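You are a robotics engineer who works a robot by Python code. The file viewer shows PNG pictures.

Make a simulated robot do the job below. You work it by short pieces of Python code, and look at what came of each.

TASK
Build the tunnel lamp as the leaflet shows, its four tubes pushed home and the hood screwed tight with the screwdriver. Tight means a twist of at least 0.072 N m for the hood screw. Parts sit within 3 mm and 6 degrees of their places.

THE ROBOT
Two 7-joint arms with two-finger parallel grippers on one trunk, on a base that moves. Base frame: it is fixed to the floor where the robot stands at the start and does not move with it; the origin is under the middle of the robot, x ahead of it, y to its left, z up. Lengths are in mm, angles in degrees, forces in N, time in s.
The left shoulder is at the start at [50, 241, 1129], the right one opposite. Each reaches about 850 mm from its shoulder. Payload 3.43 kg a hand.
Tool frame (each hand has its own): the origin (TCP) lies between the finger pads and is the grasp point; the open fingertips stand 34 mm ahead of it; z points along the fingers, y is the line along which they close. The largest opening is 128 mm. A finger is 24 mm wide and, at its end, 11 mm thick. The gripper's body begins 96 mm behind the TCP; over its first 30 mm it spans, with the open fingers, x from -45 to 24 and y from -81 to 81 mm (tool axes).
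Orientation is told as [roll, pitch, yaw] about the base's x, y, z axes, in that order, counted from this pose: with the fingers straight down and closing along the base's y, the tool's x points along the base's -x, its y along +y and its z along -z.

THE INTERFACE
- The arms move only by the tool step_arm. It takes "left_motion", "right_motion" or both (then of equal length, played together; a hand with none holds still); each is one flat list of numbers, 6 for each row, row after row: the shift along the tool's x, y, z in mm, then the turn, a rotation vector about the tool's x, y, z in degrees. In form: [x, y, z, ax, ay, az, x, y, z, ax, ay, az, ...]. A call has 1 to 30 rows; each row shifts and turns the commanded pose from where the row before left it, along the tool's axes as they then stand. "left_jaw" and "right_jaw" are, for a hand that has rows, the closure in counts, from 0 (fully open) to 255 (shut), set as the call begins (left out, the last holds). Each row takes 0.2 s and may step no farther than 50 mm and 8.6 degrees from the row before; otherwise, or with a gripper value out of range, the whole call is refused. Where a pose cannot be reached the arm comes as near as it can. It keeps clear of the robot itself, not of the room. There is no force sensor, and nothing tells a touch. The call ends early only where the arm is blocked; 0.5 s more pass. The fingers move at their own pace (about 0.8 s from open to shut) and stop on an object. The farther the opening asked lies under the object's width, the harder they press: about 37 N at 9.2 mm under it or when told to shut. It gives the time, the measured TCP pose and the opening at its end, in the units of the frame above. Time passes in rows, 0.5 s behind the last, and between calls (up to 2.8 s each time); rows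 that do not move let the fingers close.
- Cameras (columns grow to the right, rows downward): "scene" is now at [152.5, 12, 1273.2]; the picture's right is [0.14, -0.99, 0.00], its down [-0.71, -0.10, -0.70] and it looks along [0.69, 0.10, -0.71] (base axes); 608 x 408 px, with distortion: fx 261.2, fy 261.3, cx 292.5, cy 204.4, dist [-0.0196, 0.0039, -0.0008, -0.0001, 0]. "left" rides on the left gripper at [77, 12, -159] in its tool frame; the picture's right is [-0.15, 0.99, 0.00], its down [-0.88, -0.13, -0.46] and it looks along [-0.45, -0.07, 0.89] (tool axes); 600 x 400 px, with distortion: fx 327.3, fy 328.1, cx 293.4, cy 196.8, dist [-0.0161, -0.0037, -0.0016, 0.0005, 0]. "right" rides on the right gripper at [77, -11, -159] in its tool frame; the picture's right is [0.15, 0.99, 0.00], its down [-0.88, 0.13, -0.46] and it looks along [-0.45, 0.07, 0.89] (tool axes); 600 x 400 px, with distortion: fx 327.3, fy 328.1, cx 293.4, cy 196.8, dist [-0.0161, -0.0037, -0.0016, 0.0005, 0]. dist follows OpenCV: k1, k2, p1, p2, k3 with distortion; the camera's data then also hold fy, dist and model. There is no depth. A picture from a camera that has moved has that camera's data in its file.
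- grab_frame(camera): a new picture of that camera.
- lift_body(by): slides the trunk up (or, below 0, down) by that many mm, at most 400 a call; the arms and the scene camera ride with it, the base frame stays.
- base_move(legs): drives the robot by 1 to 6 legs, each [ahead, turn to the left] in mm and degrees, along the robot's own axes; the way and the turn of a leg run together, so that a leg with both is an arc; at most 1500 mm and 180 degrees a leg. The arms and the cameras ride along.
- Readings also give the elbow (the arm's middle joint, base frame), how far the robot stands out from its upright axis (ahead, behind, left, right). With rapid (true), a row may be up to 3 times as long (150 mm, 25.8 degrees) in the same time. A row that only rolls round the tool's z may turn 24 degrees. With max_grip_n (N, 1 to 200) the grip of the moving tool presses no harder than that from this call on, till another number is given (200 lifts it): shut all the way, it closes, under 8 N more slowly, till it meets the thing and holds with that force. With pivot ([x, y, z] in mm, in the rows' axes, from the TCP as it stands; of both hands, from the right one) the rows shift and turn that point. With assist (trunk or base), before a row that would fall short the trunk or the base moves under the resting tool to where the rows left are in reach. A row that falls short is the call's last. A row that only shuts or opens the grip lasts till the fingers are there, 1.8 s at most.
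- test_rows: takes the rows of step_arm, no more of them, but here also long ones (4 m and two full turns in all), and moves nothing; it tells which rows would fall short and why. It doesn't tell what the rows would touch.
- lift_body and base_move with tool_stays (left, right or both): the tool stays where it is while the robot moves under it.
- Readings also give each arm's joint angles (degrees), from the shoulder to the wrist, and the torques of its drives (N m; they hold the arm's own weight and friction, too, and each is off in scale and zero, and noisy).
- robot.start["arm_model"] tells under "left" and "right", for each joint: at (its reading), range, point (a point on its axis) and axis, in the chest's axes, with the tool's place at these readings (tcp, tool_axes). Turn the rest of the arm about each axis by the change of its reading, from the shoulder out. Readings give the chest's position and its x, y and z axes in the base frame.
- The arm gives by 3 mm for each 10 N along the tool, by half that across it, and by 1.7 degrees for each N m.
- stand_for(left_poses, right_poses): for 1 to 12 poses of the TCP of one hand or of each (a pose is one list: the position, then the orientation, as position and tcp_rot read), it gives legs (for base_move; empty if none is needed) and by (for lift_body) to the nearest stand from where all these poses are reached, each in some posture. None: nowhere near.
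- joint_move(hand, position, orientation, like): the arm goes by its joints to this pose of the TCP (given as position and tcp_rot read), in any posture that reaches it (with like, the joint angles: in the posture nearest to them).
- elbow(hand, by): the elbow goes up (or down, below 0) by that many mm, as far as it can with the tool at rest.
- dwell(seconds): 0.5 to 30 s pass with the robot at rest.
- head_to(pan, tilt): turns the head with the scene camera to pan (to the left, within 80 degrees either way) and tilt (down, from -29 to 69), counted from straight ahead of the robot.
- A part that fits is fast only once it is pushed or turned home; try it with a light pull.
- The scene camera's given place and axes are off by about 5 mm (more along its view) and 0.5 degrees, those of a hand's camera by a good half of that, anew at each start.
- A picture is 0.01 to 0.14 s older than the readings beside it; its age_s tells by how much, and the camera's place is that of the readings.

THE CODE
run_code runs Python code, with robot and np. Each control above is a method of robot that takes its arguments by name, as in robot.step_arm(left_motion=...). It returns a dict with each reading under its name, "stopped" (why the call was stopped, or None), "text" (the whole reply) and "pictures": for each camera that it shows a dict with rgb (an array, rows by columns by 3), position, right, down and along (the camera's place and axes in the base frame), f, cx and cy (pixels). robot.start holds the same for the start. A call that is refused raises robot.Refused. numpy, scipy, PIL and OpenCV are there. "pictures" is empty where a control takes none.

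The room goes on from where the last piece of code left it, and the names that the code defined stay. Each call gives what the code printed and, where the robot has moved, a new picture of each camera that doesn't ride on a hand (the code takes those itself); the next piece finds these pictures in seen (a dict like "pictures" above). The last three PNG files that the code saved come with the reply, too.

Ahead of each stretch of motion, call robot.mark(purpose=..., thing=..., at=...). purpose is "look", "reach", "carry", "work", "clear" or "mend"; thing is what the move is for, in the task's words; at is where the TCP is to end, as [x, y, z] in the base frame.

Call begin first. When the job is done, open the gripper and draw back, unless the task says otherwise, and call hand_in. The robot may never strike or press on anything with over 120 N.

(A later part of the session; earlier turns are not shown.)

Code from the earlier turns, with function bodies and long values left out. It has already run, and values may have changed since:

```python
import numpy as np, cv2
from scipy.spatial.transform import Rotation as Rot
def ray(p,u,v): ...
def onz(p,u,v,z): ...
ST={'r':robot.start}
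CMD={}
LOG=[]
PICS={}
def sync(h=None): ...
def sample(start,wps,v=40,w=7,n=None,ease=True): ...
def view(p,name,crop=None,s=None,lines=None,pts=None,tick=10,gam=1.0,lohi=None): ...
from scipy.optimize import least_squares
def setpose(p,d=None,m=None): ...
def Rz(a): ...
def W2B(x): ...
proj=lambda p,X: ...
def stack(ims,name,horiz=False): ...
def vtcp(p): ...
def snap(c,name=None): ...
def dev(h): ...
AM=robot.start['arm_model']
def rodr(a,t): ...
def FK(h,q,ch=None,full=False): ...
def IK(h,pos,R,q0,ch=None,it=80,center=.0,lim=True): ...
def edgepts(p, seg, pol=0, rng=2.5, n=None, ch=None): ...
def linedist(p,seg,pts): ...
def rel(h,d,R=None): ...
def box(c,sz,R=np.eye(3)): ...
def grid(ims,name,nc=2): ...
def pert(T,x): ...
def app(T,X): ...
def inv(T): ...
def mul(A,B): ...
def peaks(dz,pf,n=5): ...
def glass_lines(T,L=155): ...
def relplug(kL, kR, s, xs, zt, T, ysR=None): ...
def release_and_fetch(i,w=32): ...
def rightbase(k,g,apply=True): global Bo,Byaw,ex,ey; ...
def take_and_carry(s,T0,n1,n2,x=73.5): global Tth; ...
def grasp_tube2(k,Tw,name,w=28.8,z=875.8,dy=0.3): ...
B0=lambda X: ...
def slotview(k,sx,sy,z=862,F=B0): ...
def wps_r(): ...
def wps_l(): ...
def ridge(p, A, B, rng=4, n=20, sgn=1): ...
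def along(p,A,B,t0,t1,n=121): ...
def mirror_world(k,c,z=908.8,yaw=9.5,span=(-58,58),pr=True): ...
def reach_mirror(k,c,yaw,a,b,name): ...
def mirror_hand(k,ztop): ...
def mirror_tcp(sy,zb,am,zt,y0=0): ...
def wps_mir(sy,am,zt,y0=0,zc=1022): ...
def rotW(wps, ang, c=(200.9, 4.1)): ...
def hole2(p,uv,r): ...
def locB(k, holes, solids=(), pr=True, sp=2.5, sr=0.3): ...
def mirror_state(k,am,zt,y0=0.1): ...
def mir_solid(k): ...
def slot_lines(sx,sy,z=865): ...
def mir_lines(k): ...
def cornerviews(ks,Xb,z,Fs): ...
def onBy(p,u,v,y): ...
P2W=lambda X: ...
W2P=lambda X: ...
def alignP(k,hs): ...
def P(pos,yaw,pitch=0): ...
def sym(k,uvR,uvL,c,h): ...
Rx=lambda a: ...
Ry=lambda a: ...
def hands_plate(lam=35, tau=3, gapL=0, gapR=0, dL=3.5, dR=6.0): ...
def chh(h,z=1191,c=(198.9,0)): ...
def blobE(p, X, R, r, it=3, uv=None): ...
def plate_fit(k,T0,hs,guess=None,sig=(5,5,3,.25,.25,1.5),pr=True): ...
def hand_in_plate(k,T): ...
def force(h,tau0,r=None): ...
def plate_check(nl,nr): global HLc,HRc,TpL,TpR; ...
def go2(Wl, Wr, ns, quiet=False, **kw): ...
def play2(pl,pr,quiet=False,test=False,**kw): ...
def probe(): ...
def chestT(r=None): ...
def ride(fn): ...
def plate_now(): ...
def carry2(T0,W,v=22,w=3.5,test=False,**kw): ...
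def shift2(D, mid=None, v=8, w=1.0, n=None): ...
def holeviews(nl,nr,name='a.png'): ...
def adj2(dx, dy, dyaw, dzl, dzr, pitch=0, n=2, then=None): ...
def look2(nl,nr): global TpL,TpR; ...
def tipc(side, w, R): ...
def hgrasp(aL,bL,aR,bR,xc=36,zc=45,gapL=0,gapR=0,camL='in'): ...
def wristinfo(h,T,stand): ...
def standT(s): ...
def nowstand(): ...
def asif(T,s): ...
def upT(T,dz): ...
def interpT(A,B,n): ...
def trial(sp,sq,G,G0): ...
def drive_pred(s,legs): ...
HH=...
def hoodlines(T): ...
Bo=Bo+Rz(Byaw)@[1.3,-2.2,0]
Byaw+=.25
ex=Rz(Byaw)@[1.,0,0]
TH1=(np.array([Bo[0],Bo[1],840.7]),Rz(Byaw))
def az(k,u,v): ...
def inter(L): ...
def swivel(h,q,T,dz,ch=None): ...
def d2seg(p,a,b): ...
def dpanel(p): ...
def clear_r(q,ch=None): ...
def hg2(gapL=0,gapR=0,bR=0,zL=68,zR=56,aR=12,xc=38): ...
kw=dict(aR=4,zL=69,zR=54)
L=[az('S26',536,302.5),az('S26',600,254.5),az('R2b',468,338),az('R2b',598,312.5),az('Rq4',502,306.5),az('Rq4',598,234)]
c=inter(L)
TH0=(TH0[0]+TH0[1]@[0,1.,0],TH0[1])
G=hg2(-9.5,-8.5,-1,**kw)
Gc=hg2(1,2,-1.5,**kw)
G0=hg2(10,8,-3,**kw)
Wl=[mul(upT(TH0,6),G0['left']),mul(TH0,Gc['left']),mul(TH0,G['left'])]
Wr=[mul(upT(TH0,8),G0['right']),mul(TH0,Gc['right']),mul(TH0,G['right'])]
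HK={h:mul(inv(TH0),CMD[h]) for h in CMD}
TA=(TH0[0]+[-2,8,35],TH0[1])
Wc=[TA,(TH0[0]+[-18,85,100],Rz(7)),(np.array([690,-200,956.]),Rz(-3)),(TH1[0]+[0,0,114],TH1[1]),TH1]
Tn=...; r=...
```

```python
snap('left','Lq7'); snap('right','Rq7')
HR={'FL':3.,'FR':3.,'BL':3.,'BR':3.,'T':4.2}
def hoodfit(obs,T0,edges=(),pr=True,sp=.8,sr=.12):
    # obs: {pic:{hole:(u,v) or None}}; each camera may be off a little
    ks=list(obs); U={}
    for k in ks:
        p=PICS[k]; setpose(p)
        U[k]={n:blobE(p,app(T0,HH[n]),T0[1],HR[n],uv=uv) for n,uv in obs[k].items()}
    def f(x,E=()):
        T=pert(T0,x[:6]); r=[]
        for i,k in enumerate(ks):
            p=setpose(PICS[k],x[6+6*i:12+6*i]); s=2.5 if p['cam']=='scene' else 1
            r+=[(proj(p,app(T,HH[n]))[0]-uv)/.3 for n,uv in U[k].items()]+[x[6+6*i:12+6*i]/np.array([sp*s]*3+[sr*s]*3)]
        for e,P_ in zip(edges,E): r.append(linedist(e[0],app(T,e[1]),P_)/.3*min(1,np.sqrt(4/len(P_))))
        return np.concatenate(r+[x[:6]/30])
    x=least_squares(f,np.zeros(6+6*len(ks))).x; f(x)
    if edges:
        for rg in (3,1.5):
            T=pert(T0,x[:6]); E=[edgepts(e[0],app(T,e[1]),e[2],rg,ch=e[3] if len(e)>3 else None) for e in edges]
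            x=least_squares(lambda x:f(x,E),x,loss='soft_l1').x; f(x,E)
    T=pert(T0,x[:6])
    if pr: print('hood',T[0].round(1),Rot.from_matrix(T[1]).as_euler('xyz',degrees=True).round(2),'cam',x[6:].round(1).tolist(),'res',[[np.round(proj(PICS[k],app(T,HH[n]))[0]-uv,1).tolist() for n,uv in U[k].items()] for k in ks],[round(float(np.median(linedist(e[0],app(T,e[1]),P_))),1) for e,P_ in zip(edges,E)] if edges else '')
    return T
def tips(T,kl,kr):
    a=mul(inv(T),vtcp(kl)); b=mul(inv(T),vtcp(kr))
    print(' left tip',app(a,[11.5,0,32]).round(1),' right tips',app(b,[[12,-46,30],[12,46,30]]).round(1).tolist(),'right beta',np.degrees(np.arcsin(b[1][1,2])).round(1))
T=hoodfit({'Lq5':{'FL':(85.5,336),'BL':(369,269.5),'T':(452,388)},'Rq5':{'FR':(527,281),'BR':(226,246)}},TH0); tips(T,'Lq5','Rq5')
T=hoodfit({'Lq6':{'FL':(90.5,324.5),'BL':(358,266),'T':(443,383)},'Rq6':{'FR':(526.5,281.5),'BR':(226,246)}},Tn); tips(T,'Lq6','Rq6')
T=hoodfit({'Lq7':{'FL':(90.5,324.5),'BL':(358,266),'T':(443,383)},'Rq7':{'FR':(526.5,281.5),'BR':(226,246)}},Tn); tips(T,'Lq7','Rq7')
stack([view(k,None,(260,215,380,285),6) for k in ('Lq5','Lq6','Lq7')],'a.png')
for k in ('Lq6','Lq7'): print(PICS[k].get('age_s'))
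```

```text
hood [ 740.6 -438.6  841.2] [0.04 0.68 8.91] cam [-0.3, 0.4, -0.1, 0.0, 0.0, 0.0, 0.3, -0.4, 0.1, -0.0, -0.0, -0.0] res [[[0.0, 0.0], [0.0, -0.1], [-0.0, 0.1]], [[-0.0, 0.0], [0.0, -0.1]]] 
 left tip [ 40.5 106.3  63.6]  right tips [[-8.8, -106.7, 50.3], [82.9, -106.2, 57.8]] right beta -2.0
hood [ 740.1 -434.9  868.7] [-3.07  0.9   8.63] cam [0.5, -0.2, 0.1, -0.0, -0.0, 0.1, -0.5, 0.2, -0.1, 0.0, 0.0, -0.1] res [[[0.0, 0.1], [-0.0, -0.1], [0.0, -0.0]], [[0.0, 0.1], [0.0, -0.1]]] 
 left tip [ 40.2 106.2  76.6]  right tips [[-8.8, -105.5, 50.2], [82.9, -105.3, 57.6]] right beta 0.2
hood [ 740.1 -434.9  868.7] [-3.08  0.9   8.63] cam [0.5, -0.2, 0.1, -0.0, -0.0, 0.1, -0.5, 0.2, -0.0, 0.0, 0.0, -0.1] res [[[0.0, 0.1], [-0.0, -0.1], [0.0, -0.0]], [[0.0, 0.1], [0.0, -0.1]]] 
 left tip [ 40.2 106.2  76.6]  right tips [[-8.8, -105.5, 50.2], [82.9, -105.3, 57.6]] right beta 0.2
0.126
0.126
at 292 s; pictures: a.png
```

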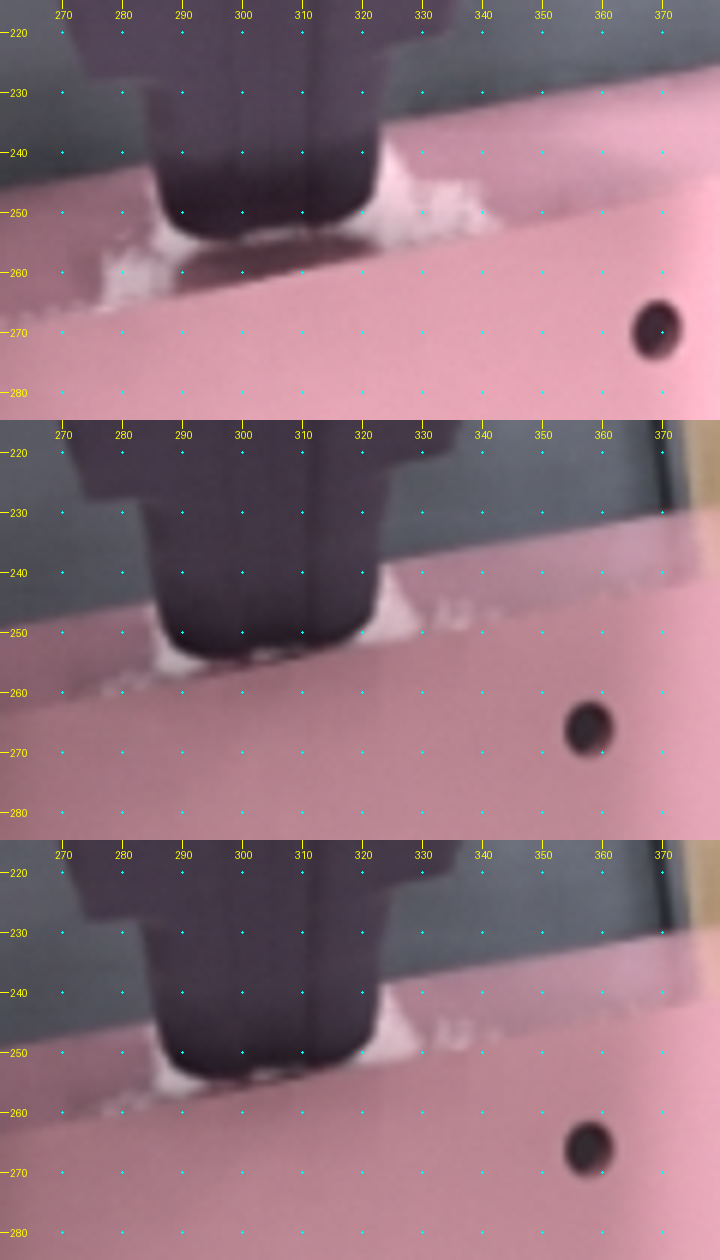

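```python
def gravreg(h,r):
    ch=(np.array(r['chest position']),np.array(r['chest axes']).T); q=r[h+'_joint angles']; m=AM[h]
    R=np.eye(3); t=np.zeros(3); Rs=[];P_=[];A_=[]
    for i in range(7):
        a=np.array(m['axis'][i]); a=a/np.linalg.norm(a); p=np.array(m['point'][i]); P_.append(R@p+t); A_.append(R@a)
        Q=rodr(a,np.radians(q[i]-m['at'][i])); t=t+R@(p-Q@p); R=R@Q; Rs.append(R.copy())
    g=np.array([0,0,9.81]); Y=np.zeros((7,28))
    for j in range(7):
        for i in range(j,7):
            Y[j,4*i]=A_[j]@np.cross((P_[i]-P_[j])/1000,g)
            for k in range(3): Y[j,4*i+1+k]=A_[j]@np.cross(Rs[i][:,k]*.1,g)
    return Y
print(len(LOG))
GM={}
for h in ('left','right'):
    D=[]; prev=None; sg=np.zeros(7)
    for r in LOG:
        if h+'_joint torques' not in r: continue
        q=np.array(r[h+'_joint angles'])
        if prev is not None and np.abs(q-prev).max()<.3: continue
        if prev is not None: sg=np.clip((q-prev)/1.5,-1,1)
        prev=q; D.append((np.c_[gravreg(h,r),np.eye(7),np.diag(sg)],np.array(r[h+'_joint torques']),r['clock']))
    Y=np.concatenate([d[0] for d in D]); t=np.concatenate([d[1] for d in D]); sc=np.tile([.6,.6,.4,.4,.08,.08,.04],len(D))
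    s=least_squares(lambda x:np.r_[(Y@x-t)/sc,x/5],np.zeros(42),loss='cauchy'); x=s.x; GM[h]=x
    res=(t-Y@x).reshape(-1,7); print(h,len(D),'fric',x[35:].round(2),'mad',np.median(np.abs(res),0).round(2))
    for d,e in list(zip(D,res))[-5:]: print('   ',d[2],e.round(2),np.diag(d[0][:,35:]).round(1))
    r=ST['r']; p,Q,P_,A_=FK(h,r[h+'_joint angles'],None,True); tip=p+Q@[12,0,30]; Jm=np.cross(A_,tip-P_)/1000; w=1/np.array([.6,.6,.4,.4,.08,.08,.04])
    F=-np.linalg.lstsq(Jm*w[:,None],res[-1]*w,rcond=None)[0]; print('  force on hand (hood frame)',(F@T[1]).round(1),'left over',(res[-1]+Jm@F).round(2))
```

```text
149
left 106 fric [ 0.11  0.07 -0.06  0.03 -0.01 -0.   -0.01] mad [0.48 0.42 0.27 0.35 0.06 0.09 0.04]
    273.4 [ 0.55  0.09 -0.12 -0.11  0.04 -0.   -0.04] [ 1.   1.   1.  -0.3  1.   0.2 -1. ]
    284.5 [ 0.21  0.52 -0.34  0.71  0.02 -0.04  0.03] [ 1.  -1.   0.4 -1.   0.5  0.6  1. ]
    288.5 [ 0.01  0.76 -0.3   1.04 -0.02 -0.06  0.01] [-1.  -1.   0.3 -1.  -0.1 -1.   0.9]
    290.7 [ 0.85 -9.03  1.3   6.2   0.87 -3.82  0.03] [-0.9 -1.  -1.  -1.  -1.  -1.  -0.8]
    292.3 [ 1.14 -8.11  2.2   6.23  0.97 -4.02  0.02] [1.  1.  1.  1.  1.  1.  0.7]
  force on hand (hood frame) [-0.6 17.  -1.6] left over [-0.91  0.85 -0.65  2.15 -0.12 -0.01  0.01]
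right 63 fric [ 0.05 -0.02 -0.02 -0.02  0.03  0.   -0.  ] mad [0.43 0.42 0.24 0.29 0.09 0.08 0.04]
    284.5 [ 0.74 -0.44  0.23  0.27  0.   -0.03  0.01] [-1.  1.  1. -1.  1. -1. -1.]
    285.6 [-0.25  0.54 -0.07  0.08 -0.08  0.04  0.14] [ 1. -1. -1.  0.  1. -1. -1.]
    288.5 [ 0.86  0.45 -0.16  0.04 -0.07 -0.06  0.02] [-1. -1.  1. -1. -1.  1. -1.]
    290.7 [-0.29 -7.19  4.28  5.64  4.08  0.18  0.03] [-1.   0.5  1.  -1.   1.  -1.  -1. ]
    292.3 [ 2.18 -7.95  5.77  5.    4.65 -0.16  0.02] [ 1.   0.1  0.   1.  -0.8  1.   1. ]
  force on hand (hood frame) [  0.4 -17.5  -5.9] left over [ 0.06  0.55 -0.25 -0.38  0.05 -0.01  0.02]
at 292 s; pictures: none, as the robot has not moved
```

```python
robot.mark(purpose='mend',thing='hood',at=(CMD['right'][0]+[0,0,-35]).tolist())
eyH=TH0[1][:,1]
Wl=[rel('left',[0,0,-20]),rel('left',[0,0,-35]),rel('left',eyH*12+[0,0,-35])]
Wr=[rel('right',[0,0,-20]),rel('right',[0,0,-35]),rel('right',-eyH*12.5+[0,0,-35])]
r=go2(Wl,Wr,[3,3,3])
snap('scene','S29'); snap('left','Lq8'); snap('right','Rq8')
Tg=(TH0[0]+[-2,6,0],Rz(8.8))
pts=[app(Tg,x) for x in HH.values()]
view('Lq8','a.png',s=2,lines=hoodlines(Tg),pts=pts); view('Rq8','b.png',s=2,lines=hoodlines(Tg)[:2],pts=pts)
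```

```text
left pos [ 746.5 -293.1  927.6] rot [-23.   27.9  88.3] w 0.0 | meas-cmd [-1.54 -0.02 -1.26] [ 0.12 -0.18  0.07] 
   q [71.0, -0.8, -74.9, 67.8, -122.8, 61.9, -20.6] tau [12.68, -1.34, 6.06, 4.02, -0.07, -0.74, 0.02]
right pos [ 793.8 -543.9  923.7] rot [  4.   -1.1 -80.6] w 79.6 | meas-cmd [-1.36 -2.08  0.44] [-0.1  -0.02 -0.03] 
   q [98.4, 37.0, -119.0, 47.5, -69.6, 73.4, -91.6] tau [16.73, -0.06, 4.38, -1.06, -0.15, -0.11, 0.04]
t 294.6 stopped None chest [167.2, -154.8, 1190.1]
a.png crop (0, 0) scale 2
b.png crop (0, 0) scale 2
at 295 s; pictures: scene, a.png, b.png
```

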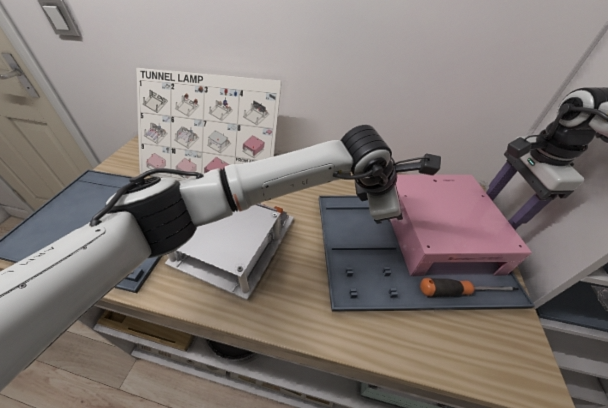

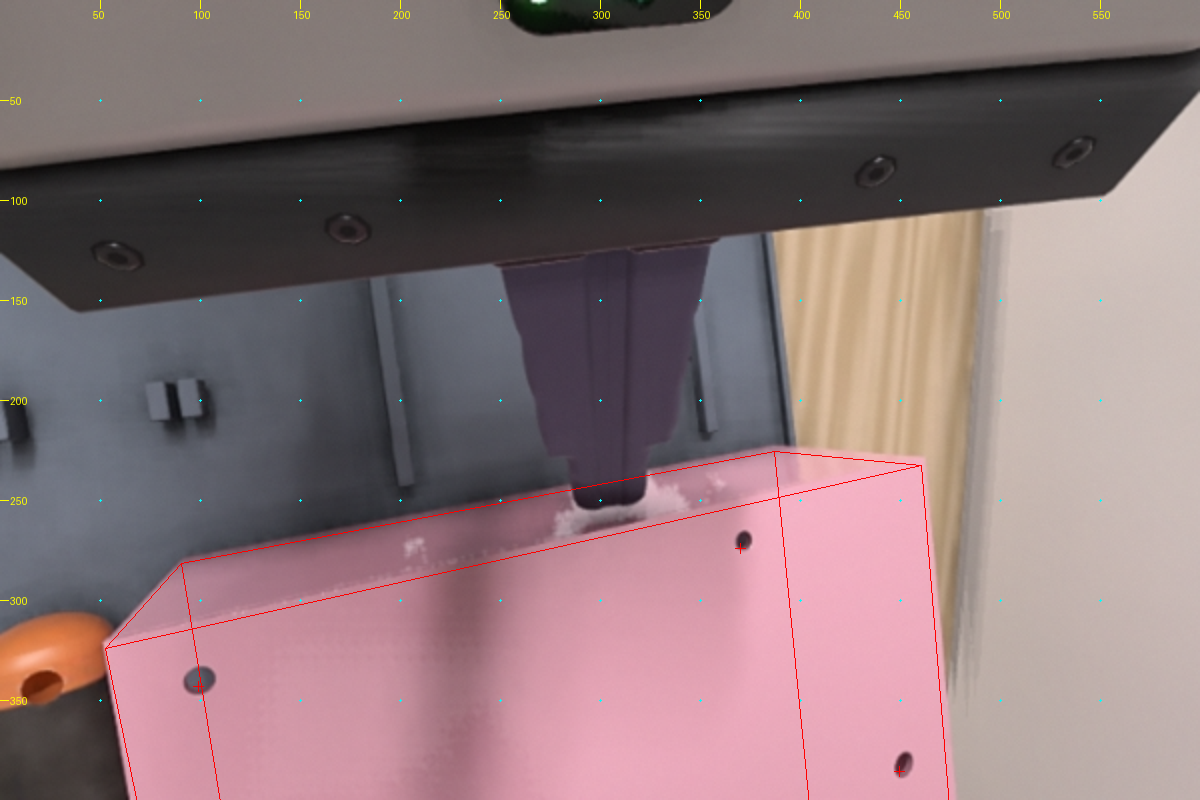

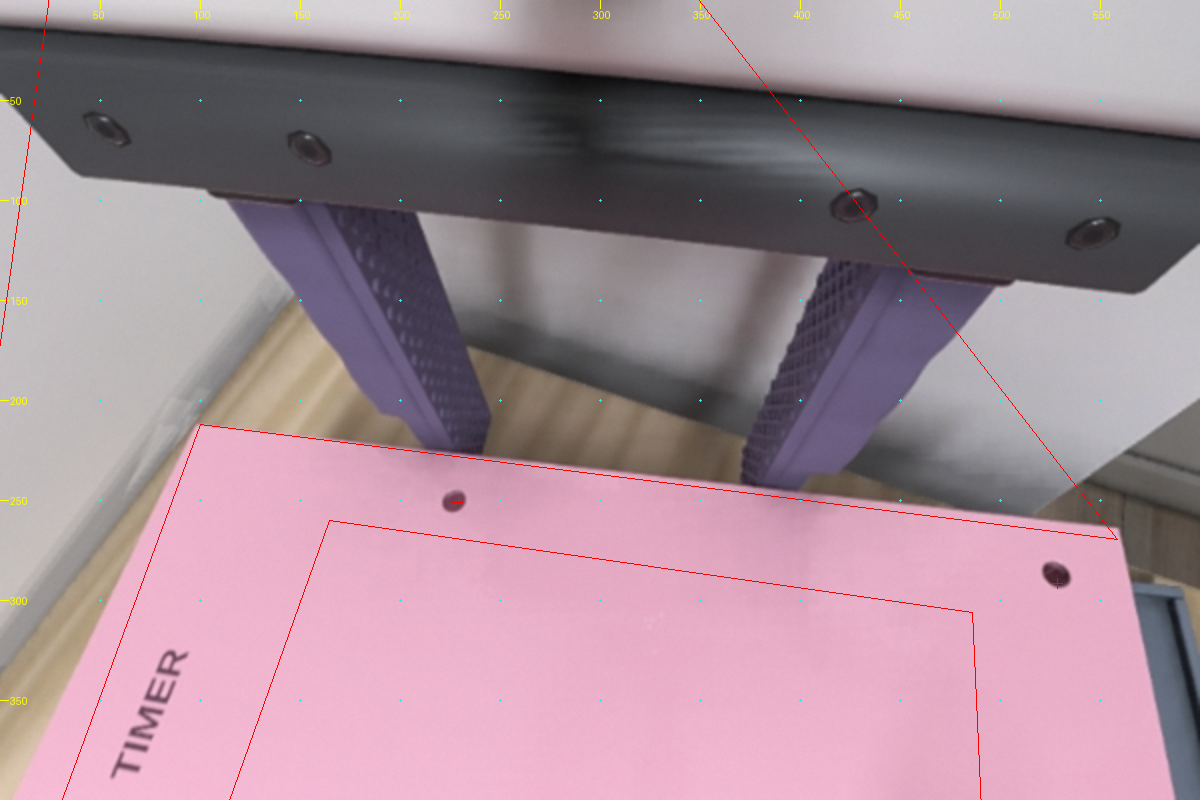

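```python
T=hoodfit({'Lq8':{'FL':(99.5,340),'BL':(371.5,270),'T':(451.5,382)},'Rq8':{'FR':(528,287),'BR':(226.5,250.5)}},Tg); tips(T,'Lq8','Rq8'); Tq8=T
RG=np.array([1.,-1,0])
def hedge(k,T,which,x0,x1,rng=3,ch=None):
    # offset of an edge of the hood from its nominal place, in its own plane
    p=PICS[k]
    seg={'Ltop':[[x0,104.6,83],[x1,104.6,83]],'Lrim':[[x0,104.6,0],[x1,104.6,0]],'Rtop':[[x0,-104.6,83],[x1,-104.6,83]],'Rrim':[[x0,-104.6,0],[x1,-104.6,0]],'F':[[-87.3,x0,83],[-87.3,x1,83]],'B':[[152,x0,83],[152,x1,83]]}[which]
    E=edgepts(p,app(T,seg),0,rng,ch=ch); out=[]
    for u,v in E:
        o,r=ray(p,u,v); o=app(inv(T),o); r=r@T[1]; out.append(o+r*(seg[0][2]-o[2])/r[2])
    out=np.array(out); i=0 if which in 'FB' else 1
    return np.round(np.median(out[:,i]),2),np.round(np.std(out[:,i]),2)
print('Ltop',hedge('Lq8',T,'Ltop',-80,0,2),hedge('Lq8',T,'Ltop',80,145,2),'Lrim',hedge('Lq8',T,'Lrim',-80,20),hedge('Lq8',T,'Lrim',70,140),'F',hedge('Lq8',T,'F',98,80),'B',hedge('Lq8',T,'B',98,10))
print('Rtop',hedge('Rq8',T,'Rtop',-80,-30),hedge('Rq8',T,'Rtop',5,65),hedge('Rq8',T,'Rtop',100,145),'F',hedge('Rq8',T,'F',-100,-55),'B',hedge('Rq8',T,'B',-100,-20))
view('Lq8','a.png',(40,200,480,400),3.2,lines=hoodlines(T))
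```

```text
hood [ 740.2 -430.5  840.4] [-0.01  0.28  9.19] cam [-0.2, -1.4, -0.1, -0.1, 0.1, 0.1, 0.2, 1.4, 0.1, 0.1, -0.1, -0.1] res [[[0.0, 0.1], [-0.1, 0.0], [0.0, -0.1]], [[0.0, 0.2], [-0.0, -0.1]]] 
 left tip [ 36.6 108.2  66.9]  right tips [[-8.2, -108.3, 51.2], [83.5, -107.9, 58.0]] right beta -1.1
Ltop (np.float64(104.88), np.float64(0.16)) (np.float64(104.86), np.float64(0.45)) Lrim (np.float64(104.8), np.float64(0.08)) (np.float64(104.82), np.float64(0.85)) F (np.float64(-87.85), np.float64(0.03)) B (np.float64(152.63), np.float64(0.16))
Rtop (np.float64(-105.18), np.float64(0.04)) (np.float64(-105.13), np.float64(0.04)) (np.float64(-104.96), np.float64(0.1)) F (np.float64(-87.91), np.float64(0.03)) B (np.float64(152.23), np.float64(0.06))
a.png crop (40, 200) scale 3.2
at 295 s; pictures: a.png
```

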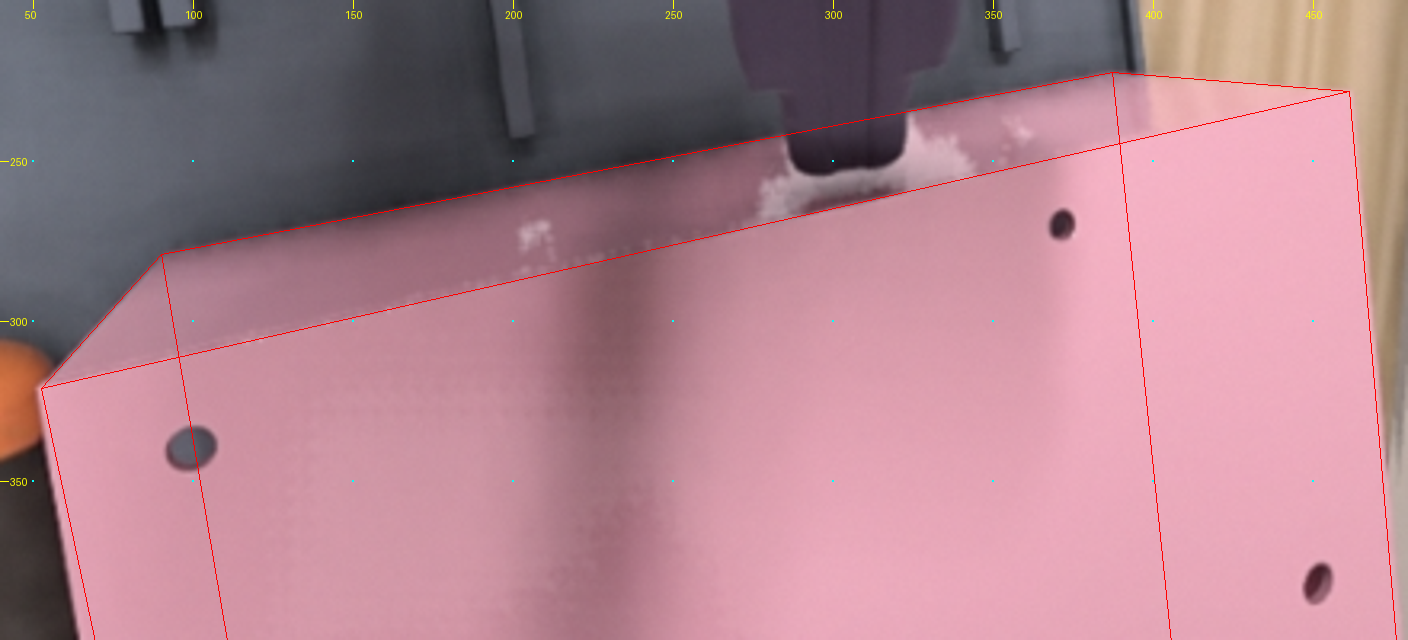

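```python
TH0=(np.array([740.2,-430.5,839.6]),Rz(9.15))
kw=dict(aR=4,zL=68,zR=20)
G=hg2(-9.8,-13.4,1.9,**kw); Gc=hg2(3,3.5,-.5,**kw)
Wl=[mul(TH0,Gc['left']),mul(TH0,G['left'])]; Wr=[mul(TH0,Gc['right']),mul(TH0,G['right'])]
q=ST['r']['right_joint angles']
for T in (Wr[0],mul(TH0,hg2(0,.8,0,**kw)['right'])): q=IK('right',T[0],T[1],q)[0]; print(clear_r(q))
print(Wl[0][0]-CMD['left'][0],Wr[0][0]-CMD['right'][0])
r=go2(Wl,Wr,[4,4],test=True)
if 'every row' in r['text']:
    robot.mark(purpose='reach',thing='hood',at=Wr[-1][0].tolist())
    r=go2(Wl,Wr,[4,4])
    print([ (dev(h)@TH0[1]).round(1) for h in CMD])
    snap('left','Lq9'); snap('right','Rq9')
    pts=[app(TH0,x) for x in HH.values()]
    view('Lq9','a.png',s=2,lines=hoodlines(TH0),pts=pts); view('Rq9','b.png',s=2,lines=hoodlines(TH0)[:1],pts=pts)
```

```text
(19, 29, 21)
(19, 29, 22)
[ 1.02 -0.74 -0.6 ] [ -0.46  -1.29 -33.67]
8 every row is in reach
left pos [ 753.8 -295.5  923.9] rot [-22.7  26.6  89.3] w 0.0 | meas-cmd [ 2.7  10.96 -4.36] [1.43 0.05 1.28] 
   q [71.6, -3.1, -75.1, 63.7, -122.5, 62.3, -21.5] tau [14.35, -12.2, 8.11, 9.99, 0.9, -5.02, 0.12]
right pos [ 793.1 -542.1  891.7] rot [  3.9   0.8 -81.4] w 79.7 | meas-cmd [  0.86 -14.45   2.45] [-1.1  -0.07 -0.68] 
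   q [93.7, 36.9, -117.3, 45.2, -68.6, 70.8, -92.7] tau [15.97, -10.01, 8.86, 6.43, 4.7, 0.19, -0.11]
t 296.6 stopped None chest [167.1, -154.7, 1190.2]
[array([ 4.4, 10.4, -4.4]), array([ -1.4, -14.4,   2.5])]
a.png crop (0, 0) scale 2
b.png crop (0, 0) scale 2
at 297 s; pictures: scene, a.png, b.png
```

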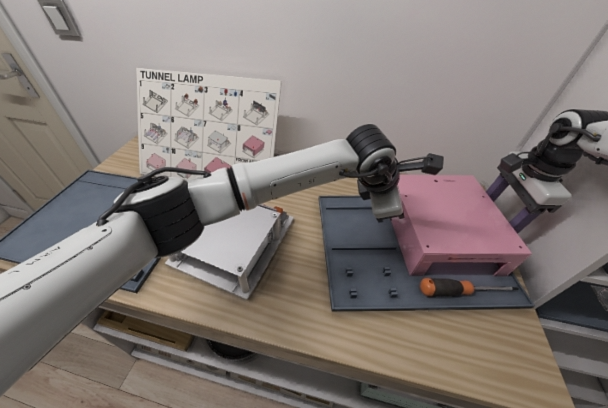

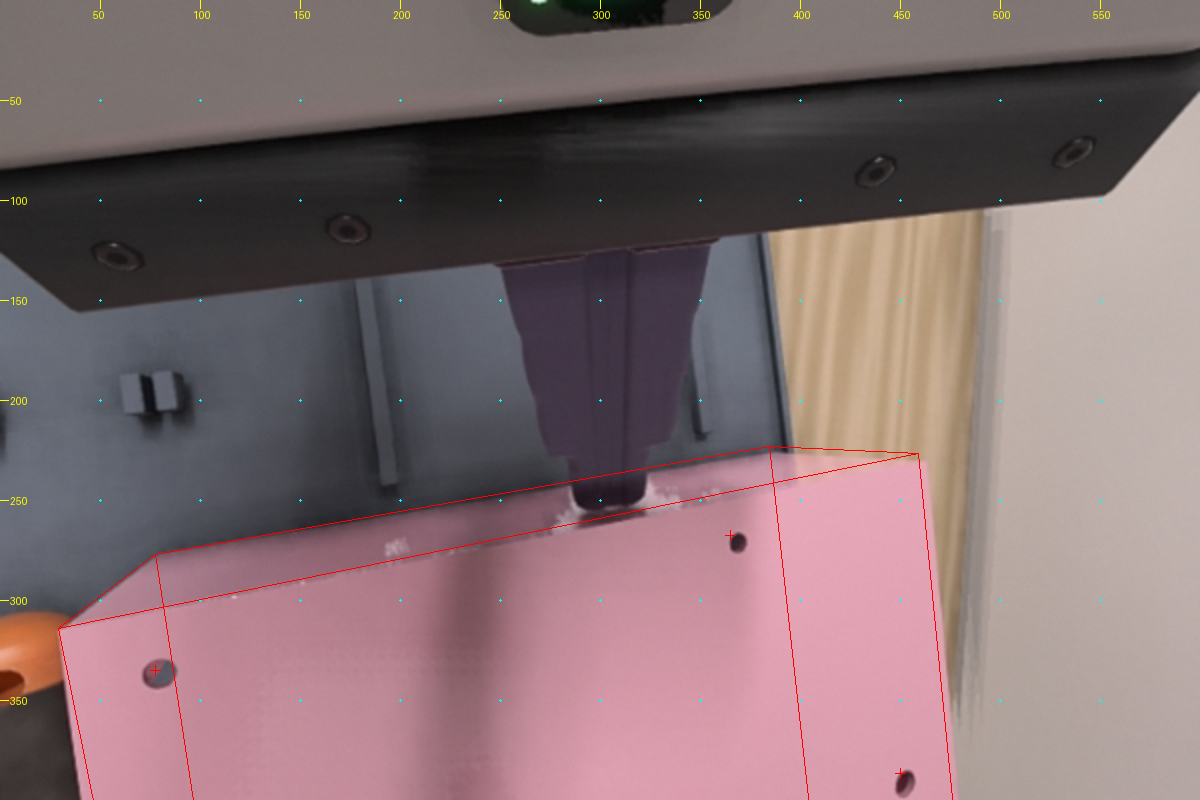

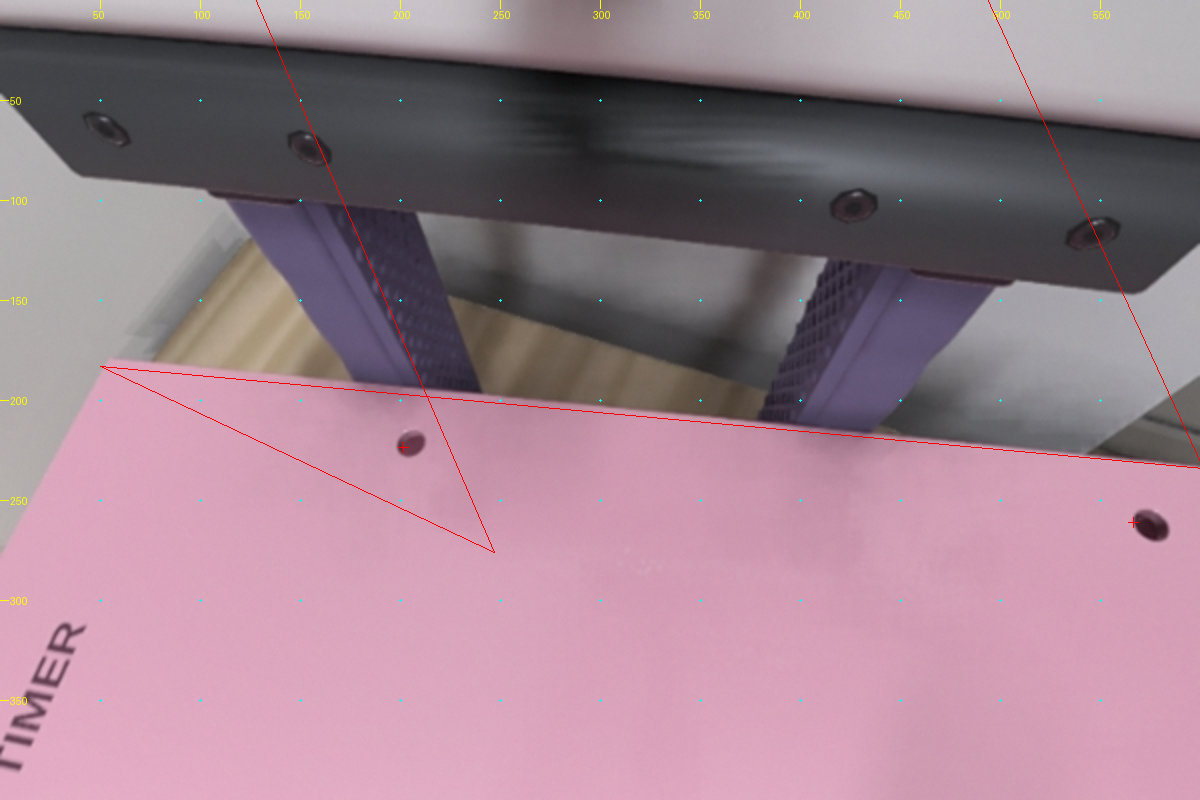

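```python
T=hoodfit({'Lq9':{'FL':(79.5,336.5),'BL':(369,271),'T':(452,391)},'Rq9':{'FR':(575,262),'BR':(205.5,221)}},TH0); tips(T,'Lq9','Rq9')
HK={h:mul(inv(TH0),CMD[h]) for h in CMD}
TA=(TH0[0]+[-1,4,25],TH0[1])
robot.mark(purpose='carry',thing='hood',at=mul(TH1,HK['right'])[0].tolist())
r=carry2(TH0,[TA],v=8); Tn=TA
snap('scene','S30'); snap('left','Lq10'); snap('right','Rq10')
pts=[app(Tn,x) for x in HH.values()]
view('Lq10','a.png',s=2,lines=hoodlines(Tn),pts=pts); view('Rq10','b.png',s=2,pts=pts)
```

```text
hood [ 739.4 -430.6  841.4] [0.26 0.38 8.46] cam [-0.3, 0.4, -0.1, 0.0, 0.0, 0.0, 0.3, -0.4, 0.1, -0.0, -0.0, -0.0] res [[[-0.0, 0.0], [0.0, -0.1], [-0.0, 0.0]], [[-0.0, 0.0], [0.0, -0.1]]] 
 left tip [ 42.1 106.3  61.6]  right tips [[-8.0, -106.1, 17.4], [83.8, -106.0, 24.3]] right beta 0.5
left pos [ 752.  -291.4  949.7] rot [-22.5  26.5  89.2] w 0.0 | meas-cmd [ 1.9  11.06 -3.56] [1.53 0.23 1.08] 
   q [73.7, -1.9, -74.0, 66.3, -121.3, 65.0, -20.7] tau [14.1, -12.11, 8.75, 9.17, 1.0, -5.31, 0.03]
right pos [ 791.8 -537.4  911.7] rot [  3.7   0.8 -81.5] w 79.7 | meas-cmd [  0.56 -13.75  -2.55] [-1.13  0.13 -0.78] 
   q [97.2, 37.2, -119.5, 47.8, -67.5, 72.0, -91.1] tau [18.49, -10.44, 10.81, 5.33, 5.02, 0.22, -0.2]
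t 297.9 stopped None chest [168.6, -153.3, 1192.3]
a.png crop (0, 0) scale 2
b.png crop (0, 0) scale 2
at 298 s; pictures: scene, a.png, b.png
```

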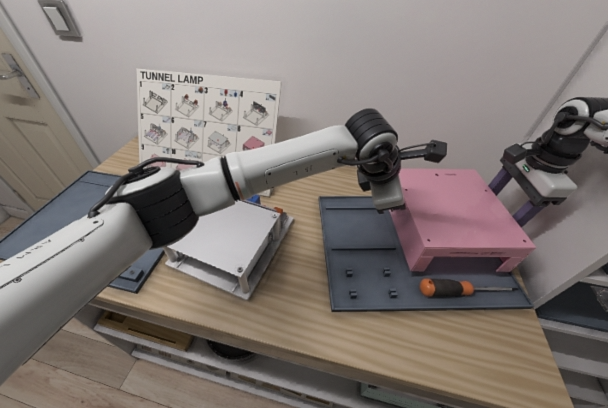

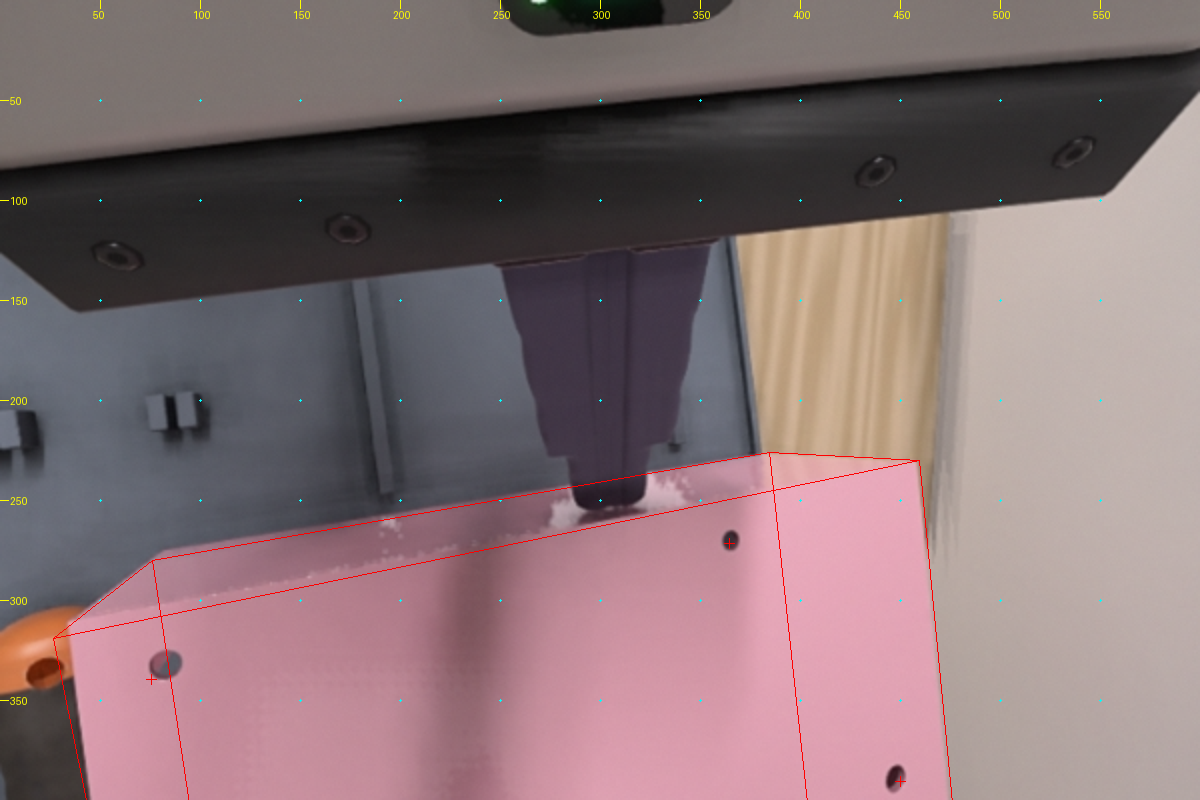

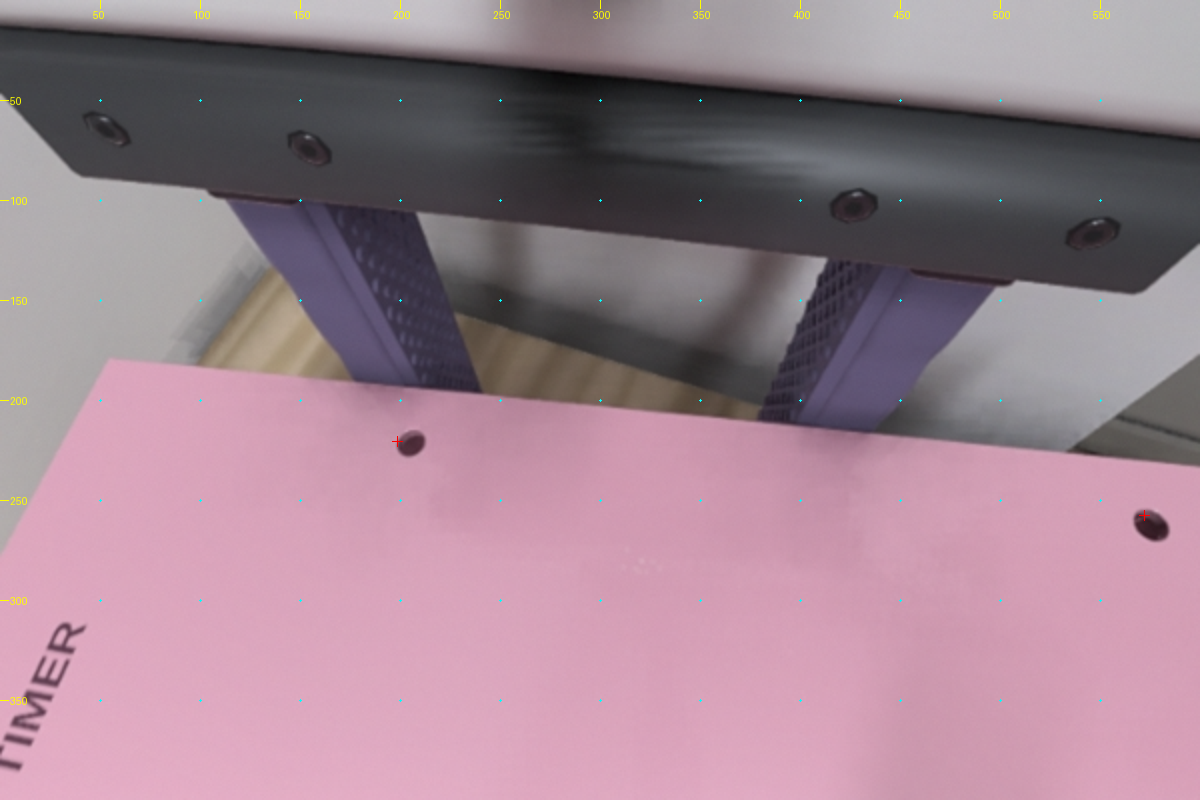

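```python
T=hoodfit({'Lq10':{'FL':(83,332),'BL':(365,270),'T':(447.5,389)},'Rq10':{'FR':(575,262),'BR':(205.5,221)}},Tn); tips(T,'Lq10','Rq10')
Tq10=T; HR_=mul(inv(vtcp('Rq10')),T)
def forces():
    out=[]
    for h in ('left','right'):
        r=ST['r']; res=np.array(r[h+'_joint torques'])-np.c_[gravreg(h,r),np.eye(7)]@GM[h][:35]
        p,Q,P_,A_=FK(h,r[h+'_joint angles'],None,True); tip=p+Q@([12,0,32] if h=='left' else [12,0,5]); Jm=np.cross(A_,tip-P_)/1000; w=1/np.array([.6,.6,.4,.4,.08,.08,.04])
        out.append(-np.linalg.lstsq(Jm*w[:,None],res*w,rcond=None)[0])
    return np.array(out)
print((forces()@T[1]).round(1))
# carry so that the real hood, not the commanded frame, ends over the lamp
HK={h:mul(inv(T),CMD[h]) for h in CMD}; Tn=T
Tov=(TH1[0]+[0,0,113],TH1[1])
Wc=[(TH0[0]+[-16,75,98],Rz(7)),(np.array([690,-200,957.]),Rz(-3)),Tov]
r=carry2(Tn,Wc+[TH1],v=22,test=True)
q=ST['r']['right_joint angles']
for T_ in sample(Tn,Wc,22,3.5)[::3]:
    P=mul(T_,HK['right']); q=IK('right',P[0],P[1],q)[0]; print(T_[0].round(),np.round(q),clear_r(q), W2B(app(T_,[[152,105,0],[-88,105,0]])).round().tolist())
```

```text
hood [ 738.4 -426.1  862.4] [-0.05  0.77  8.26] cam [-0.4, -0.5, 0.0, -0.0, 0.0, -0.1, 0.4, 0.5, -0.0, 0.0, -0.0, 0.0] res [[[0.0, 0.0], [0.0, -0.0], [-0.0, 0.1]], [[-0.0, -0.0], [-0.0, 0.0]]] 
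 left tip [ 41.6 106.3  66. ]  right tips [[-7.8, -105.8, 17.4], [83.9, -105.6, 24.6]] right beta 0.7
[[ -1.5  20.8  -1.4]
 [  1.2 -21.5  -5.8]]
31 every row is in reach
[ 737. -420.  872.] [  99.   38. -119.   51.  -67.   72.  -89.] (24, 44, 38) [[311.0, -295.0, 870.0], [89.0, -386.0, 873.0]]
[ 729. -377.  926.] [ 107.   38. -119.   61.  -68.   76.  -80.] (45, 85, 80) [[295.0, -257.0, 925.0], [71.0, -345.0, 926.0]]
[ 717. -324.  945.] [ 111.   37. -120.   70.  -69.   75.  -68.] (72, 135, 131) [[277.0, -213.0, 945.0], [50.0, -290.0, 945.0]]
[ 703. -259.  954.] [ 113.   33. -120.   77.  -69.   74.  -53.] (96, 197, 194) [[258.0, -162.0, 954.0], [26.0, -223.0, 954.0]]
[ 689. -193.  957.] [ 115.   27. -119.   82.  -68.   73.  -39.] (111, 260, 259) [[237.0, -109.0, 957.0], [2.0, -154.0, 957.0]]
[ 676. -129.  957.] [ 115.   19. -118.   82.  -67.   72.  -29.] (127, 322, 322) [[216.0, -56.0, 957.0], [-22.0, -90.0, 957.0]]
[665. -65. 957.] [ 114.   11. -116.   80.  -66.   72.  -20.] (158, 385, 383) [[194.0, -3.0, 957.0], [-45.0, -26.0, 957.0]]
[654.  -0. 956.] [ 114.    1. -115.   74.  -64.   72.  -13.] (203, 448, 444) [[173.0, 50.0, 956.0], [-66.0, 38.0, 956.0]]
[644.  59. 954.] [ 112.   -9. -114.   65.  -62.   74.   -9.] (253, 508, 501) [[154.0, 99.0, 954.0], [-86.0, 97.0, 954.0]]
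at 298 s; pictures: scene
```

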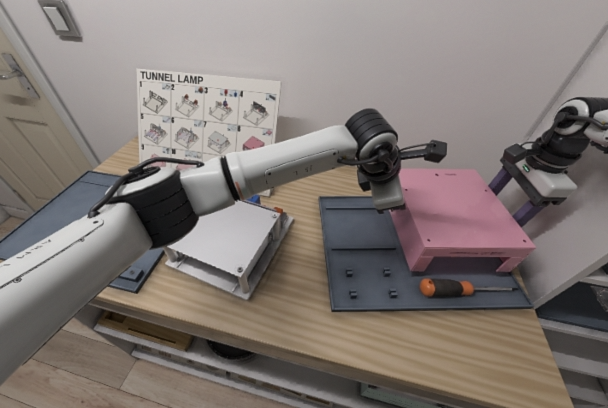

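```python
Tov=(TH1[0]-2*ex+[0,0,108],TH1[1])
Wc=[(np.array([728,-345,890.]),Rz(5.5)),(np.array([708,-255,946.]),Rz(1)),(np.array([685,-165,955.]),Rz(-3.5)),Tov]
print(len(sample(Tn,Wc,20,3.5)))
r=carry2(Tn,Wc,v=20,test=True)
if 'every row' in r['text']:
    r=carry2(Tn,Wc,v=20); Tn=Tov
    if r['stopped']: sync()
    snap('scene','S31'); snap('left','Lq11'); snap('right','Rq11')
    T=mul(vtcp('Rq11'),HR_); print(W2B(T[0]).round(1),Rot.from_matrix(Rz(-Byaw)@T[1]).as_euler('xyz',degrees=True).round(2),(forces()@T[1]).round(1))
    pts=[app(T,x) for x in HH.values()]
    view('Lq11','a.png',s=2,lines=hoodlines(T),pts=pts); view('Rq11','b.png',s=2,pts=pts)
```

```text
28
28 every row is in reach
left pos [ 696.1  190.9 1039.3] rot [-23.7  26.3  66.8] w 0.0 | meas-cmd [-1.62 13.3  -0.71] [ 1.39 -0.67  1.63] 
   q [67.2, 61.0, -48.2, 80.5, -76.6, 88.2, -91.3] tau [8.86, -7.58, 5.25, 12.27, 4.44, -0.19, 0.13]
right pos [652.8 -54.7 997.4] rot [   4.7    0.4 -103. ] w 79.7 | meas-cmd [  0.75 -12.01  -3.54] [-1.47  0.42  0.08] 
   q [112.1, -10.1, -114.6, 65.3, -62.0, 74.4, -8.3] tau [17.89, -2.09, 13.36, -4.34, 0.61, -6.1, 0.05]
t 304.0 stopped None chest [168.0, -153.6, 1191.9]
[  0.    1.1 946.6] [-0.33 -0.04  1.08] [[ -1.9  21.4   4.3]
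 [ -0.  -25.3  -3.4]]
a.png crop (0, 0) scale 2
b.png crop (0, 0) scale 2
at 304 s; pictures: scene, a.png, b.png
```

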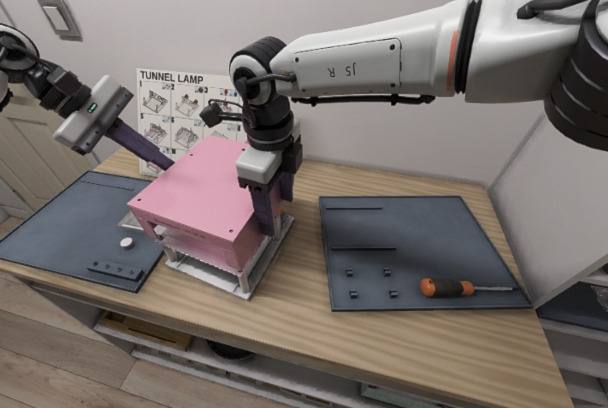

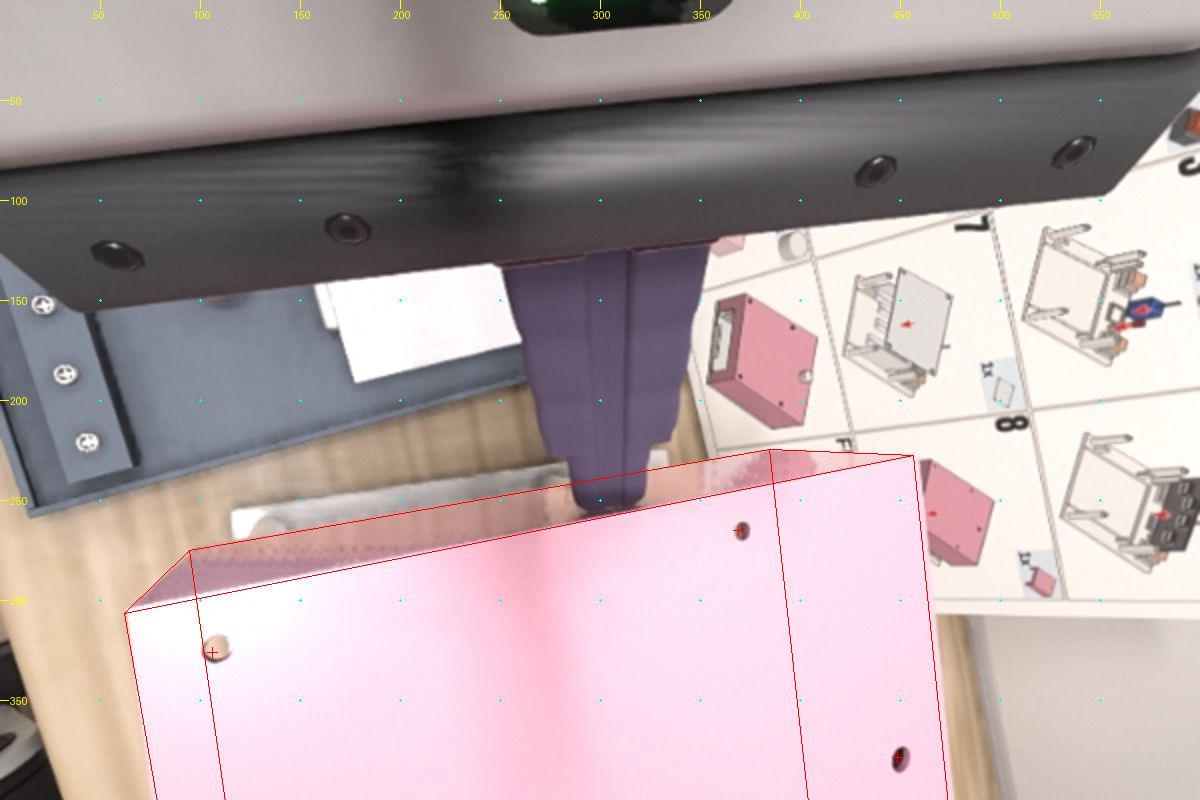

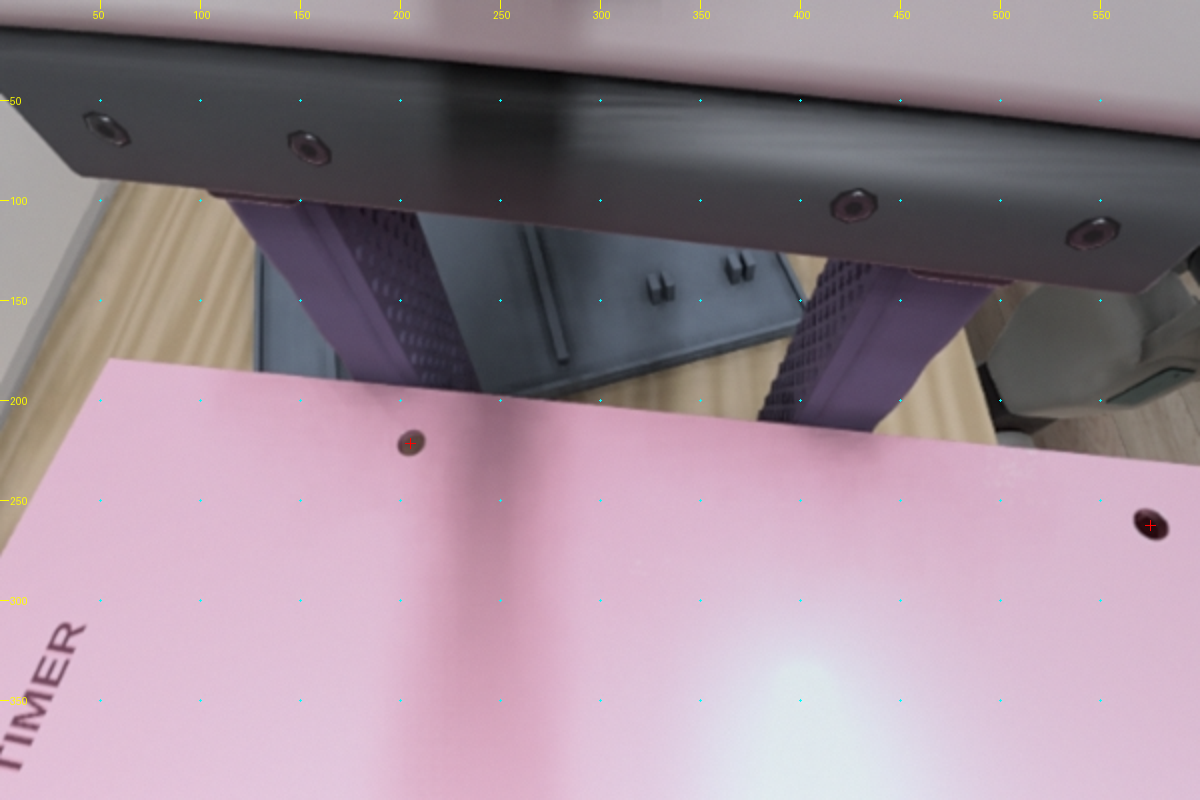

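```python
def hoodlines(T): return [app(T,l) for l in box([32.25,0,41.5],[240.3,210,83])]
TB=lambda: (Bo*np.array([1,1,0]),Rz(Byaw))
def lamplines(TB_): return [(app(TB_,box([32.25,0,838.5],[240.3,210,4.4])[0]),(0,255,0)),(app(TB_,box([0,0,921.7],[167.4,201,1.5])[0]),(0,0,255))]
view('S31','a.png',(115,125,305,305),6)
view('S31','b.png',(115,125,305,305),6,lines=hoodlines(T)+lamplines(TB()))
stack([view('Lq11',None,(50,215,350,345),4.6),view('Lq11',None,(50,215,350,345),4.6,lines=hoodlines(T)+lamplines(TB()))],'c.png')
```

```text
a.png crop (115, 125) scale 6
b.png crop (115, 125) scale 6
at 304 s; pictures: a.png, b.png, c.png
```

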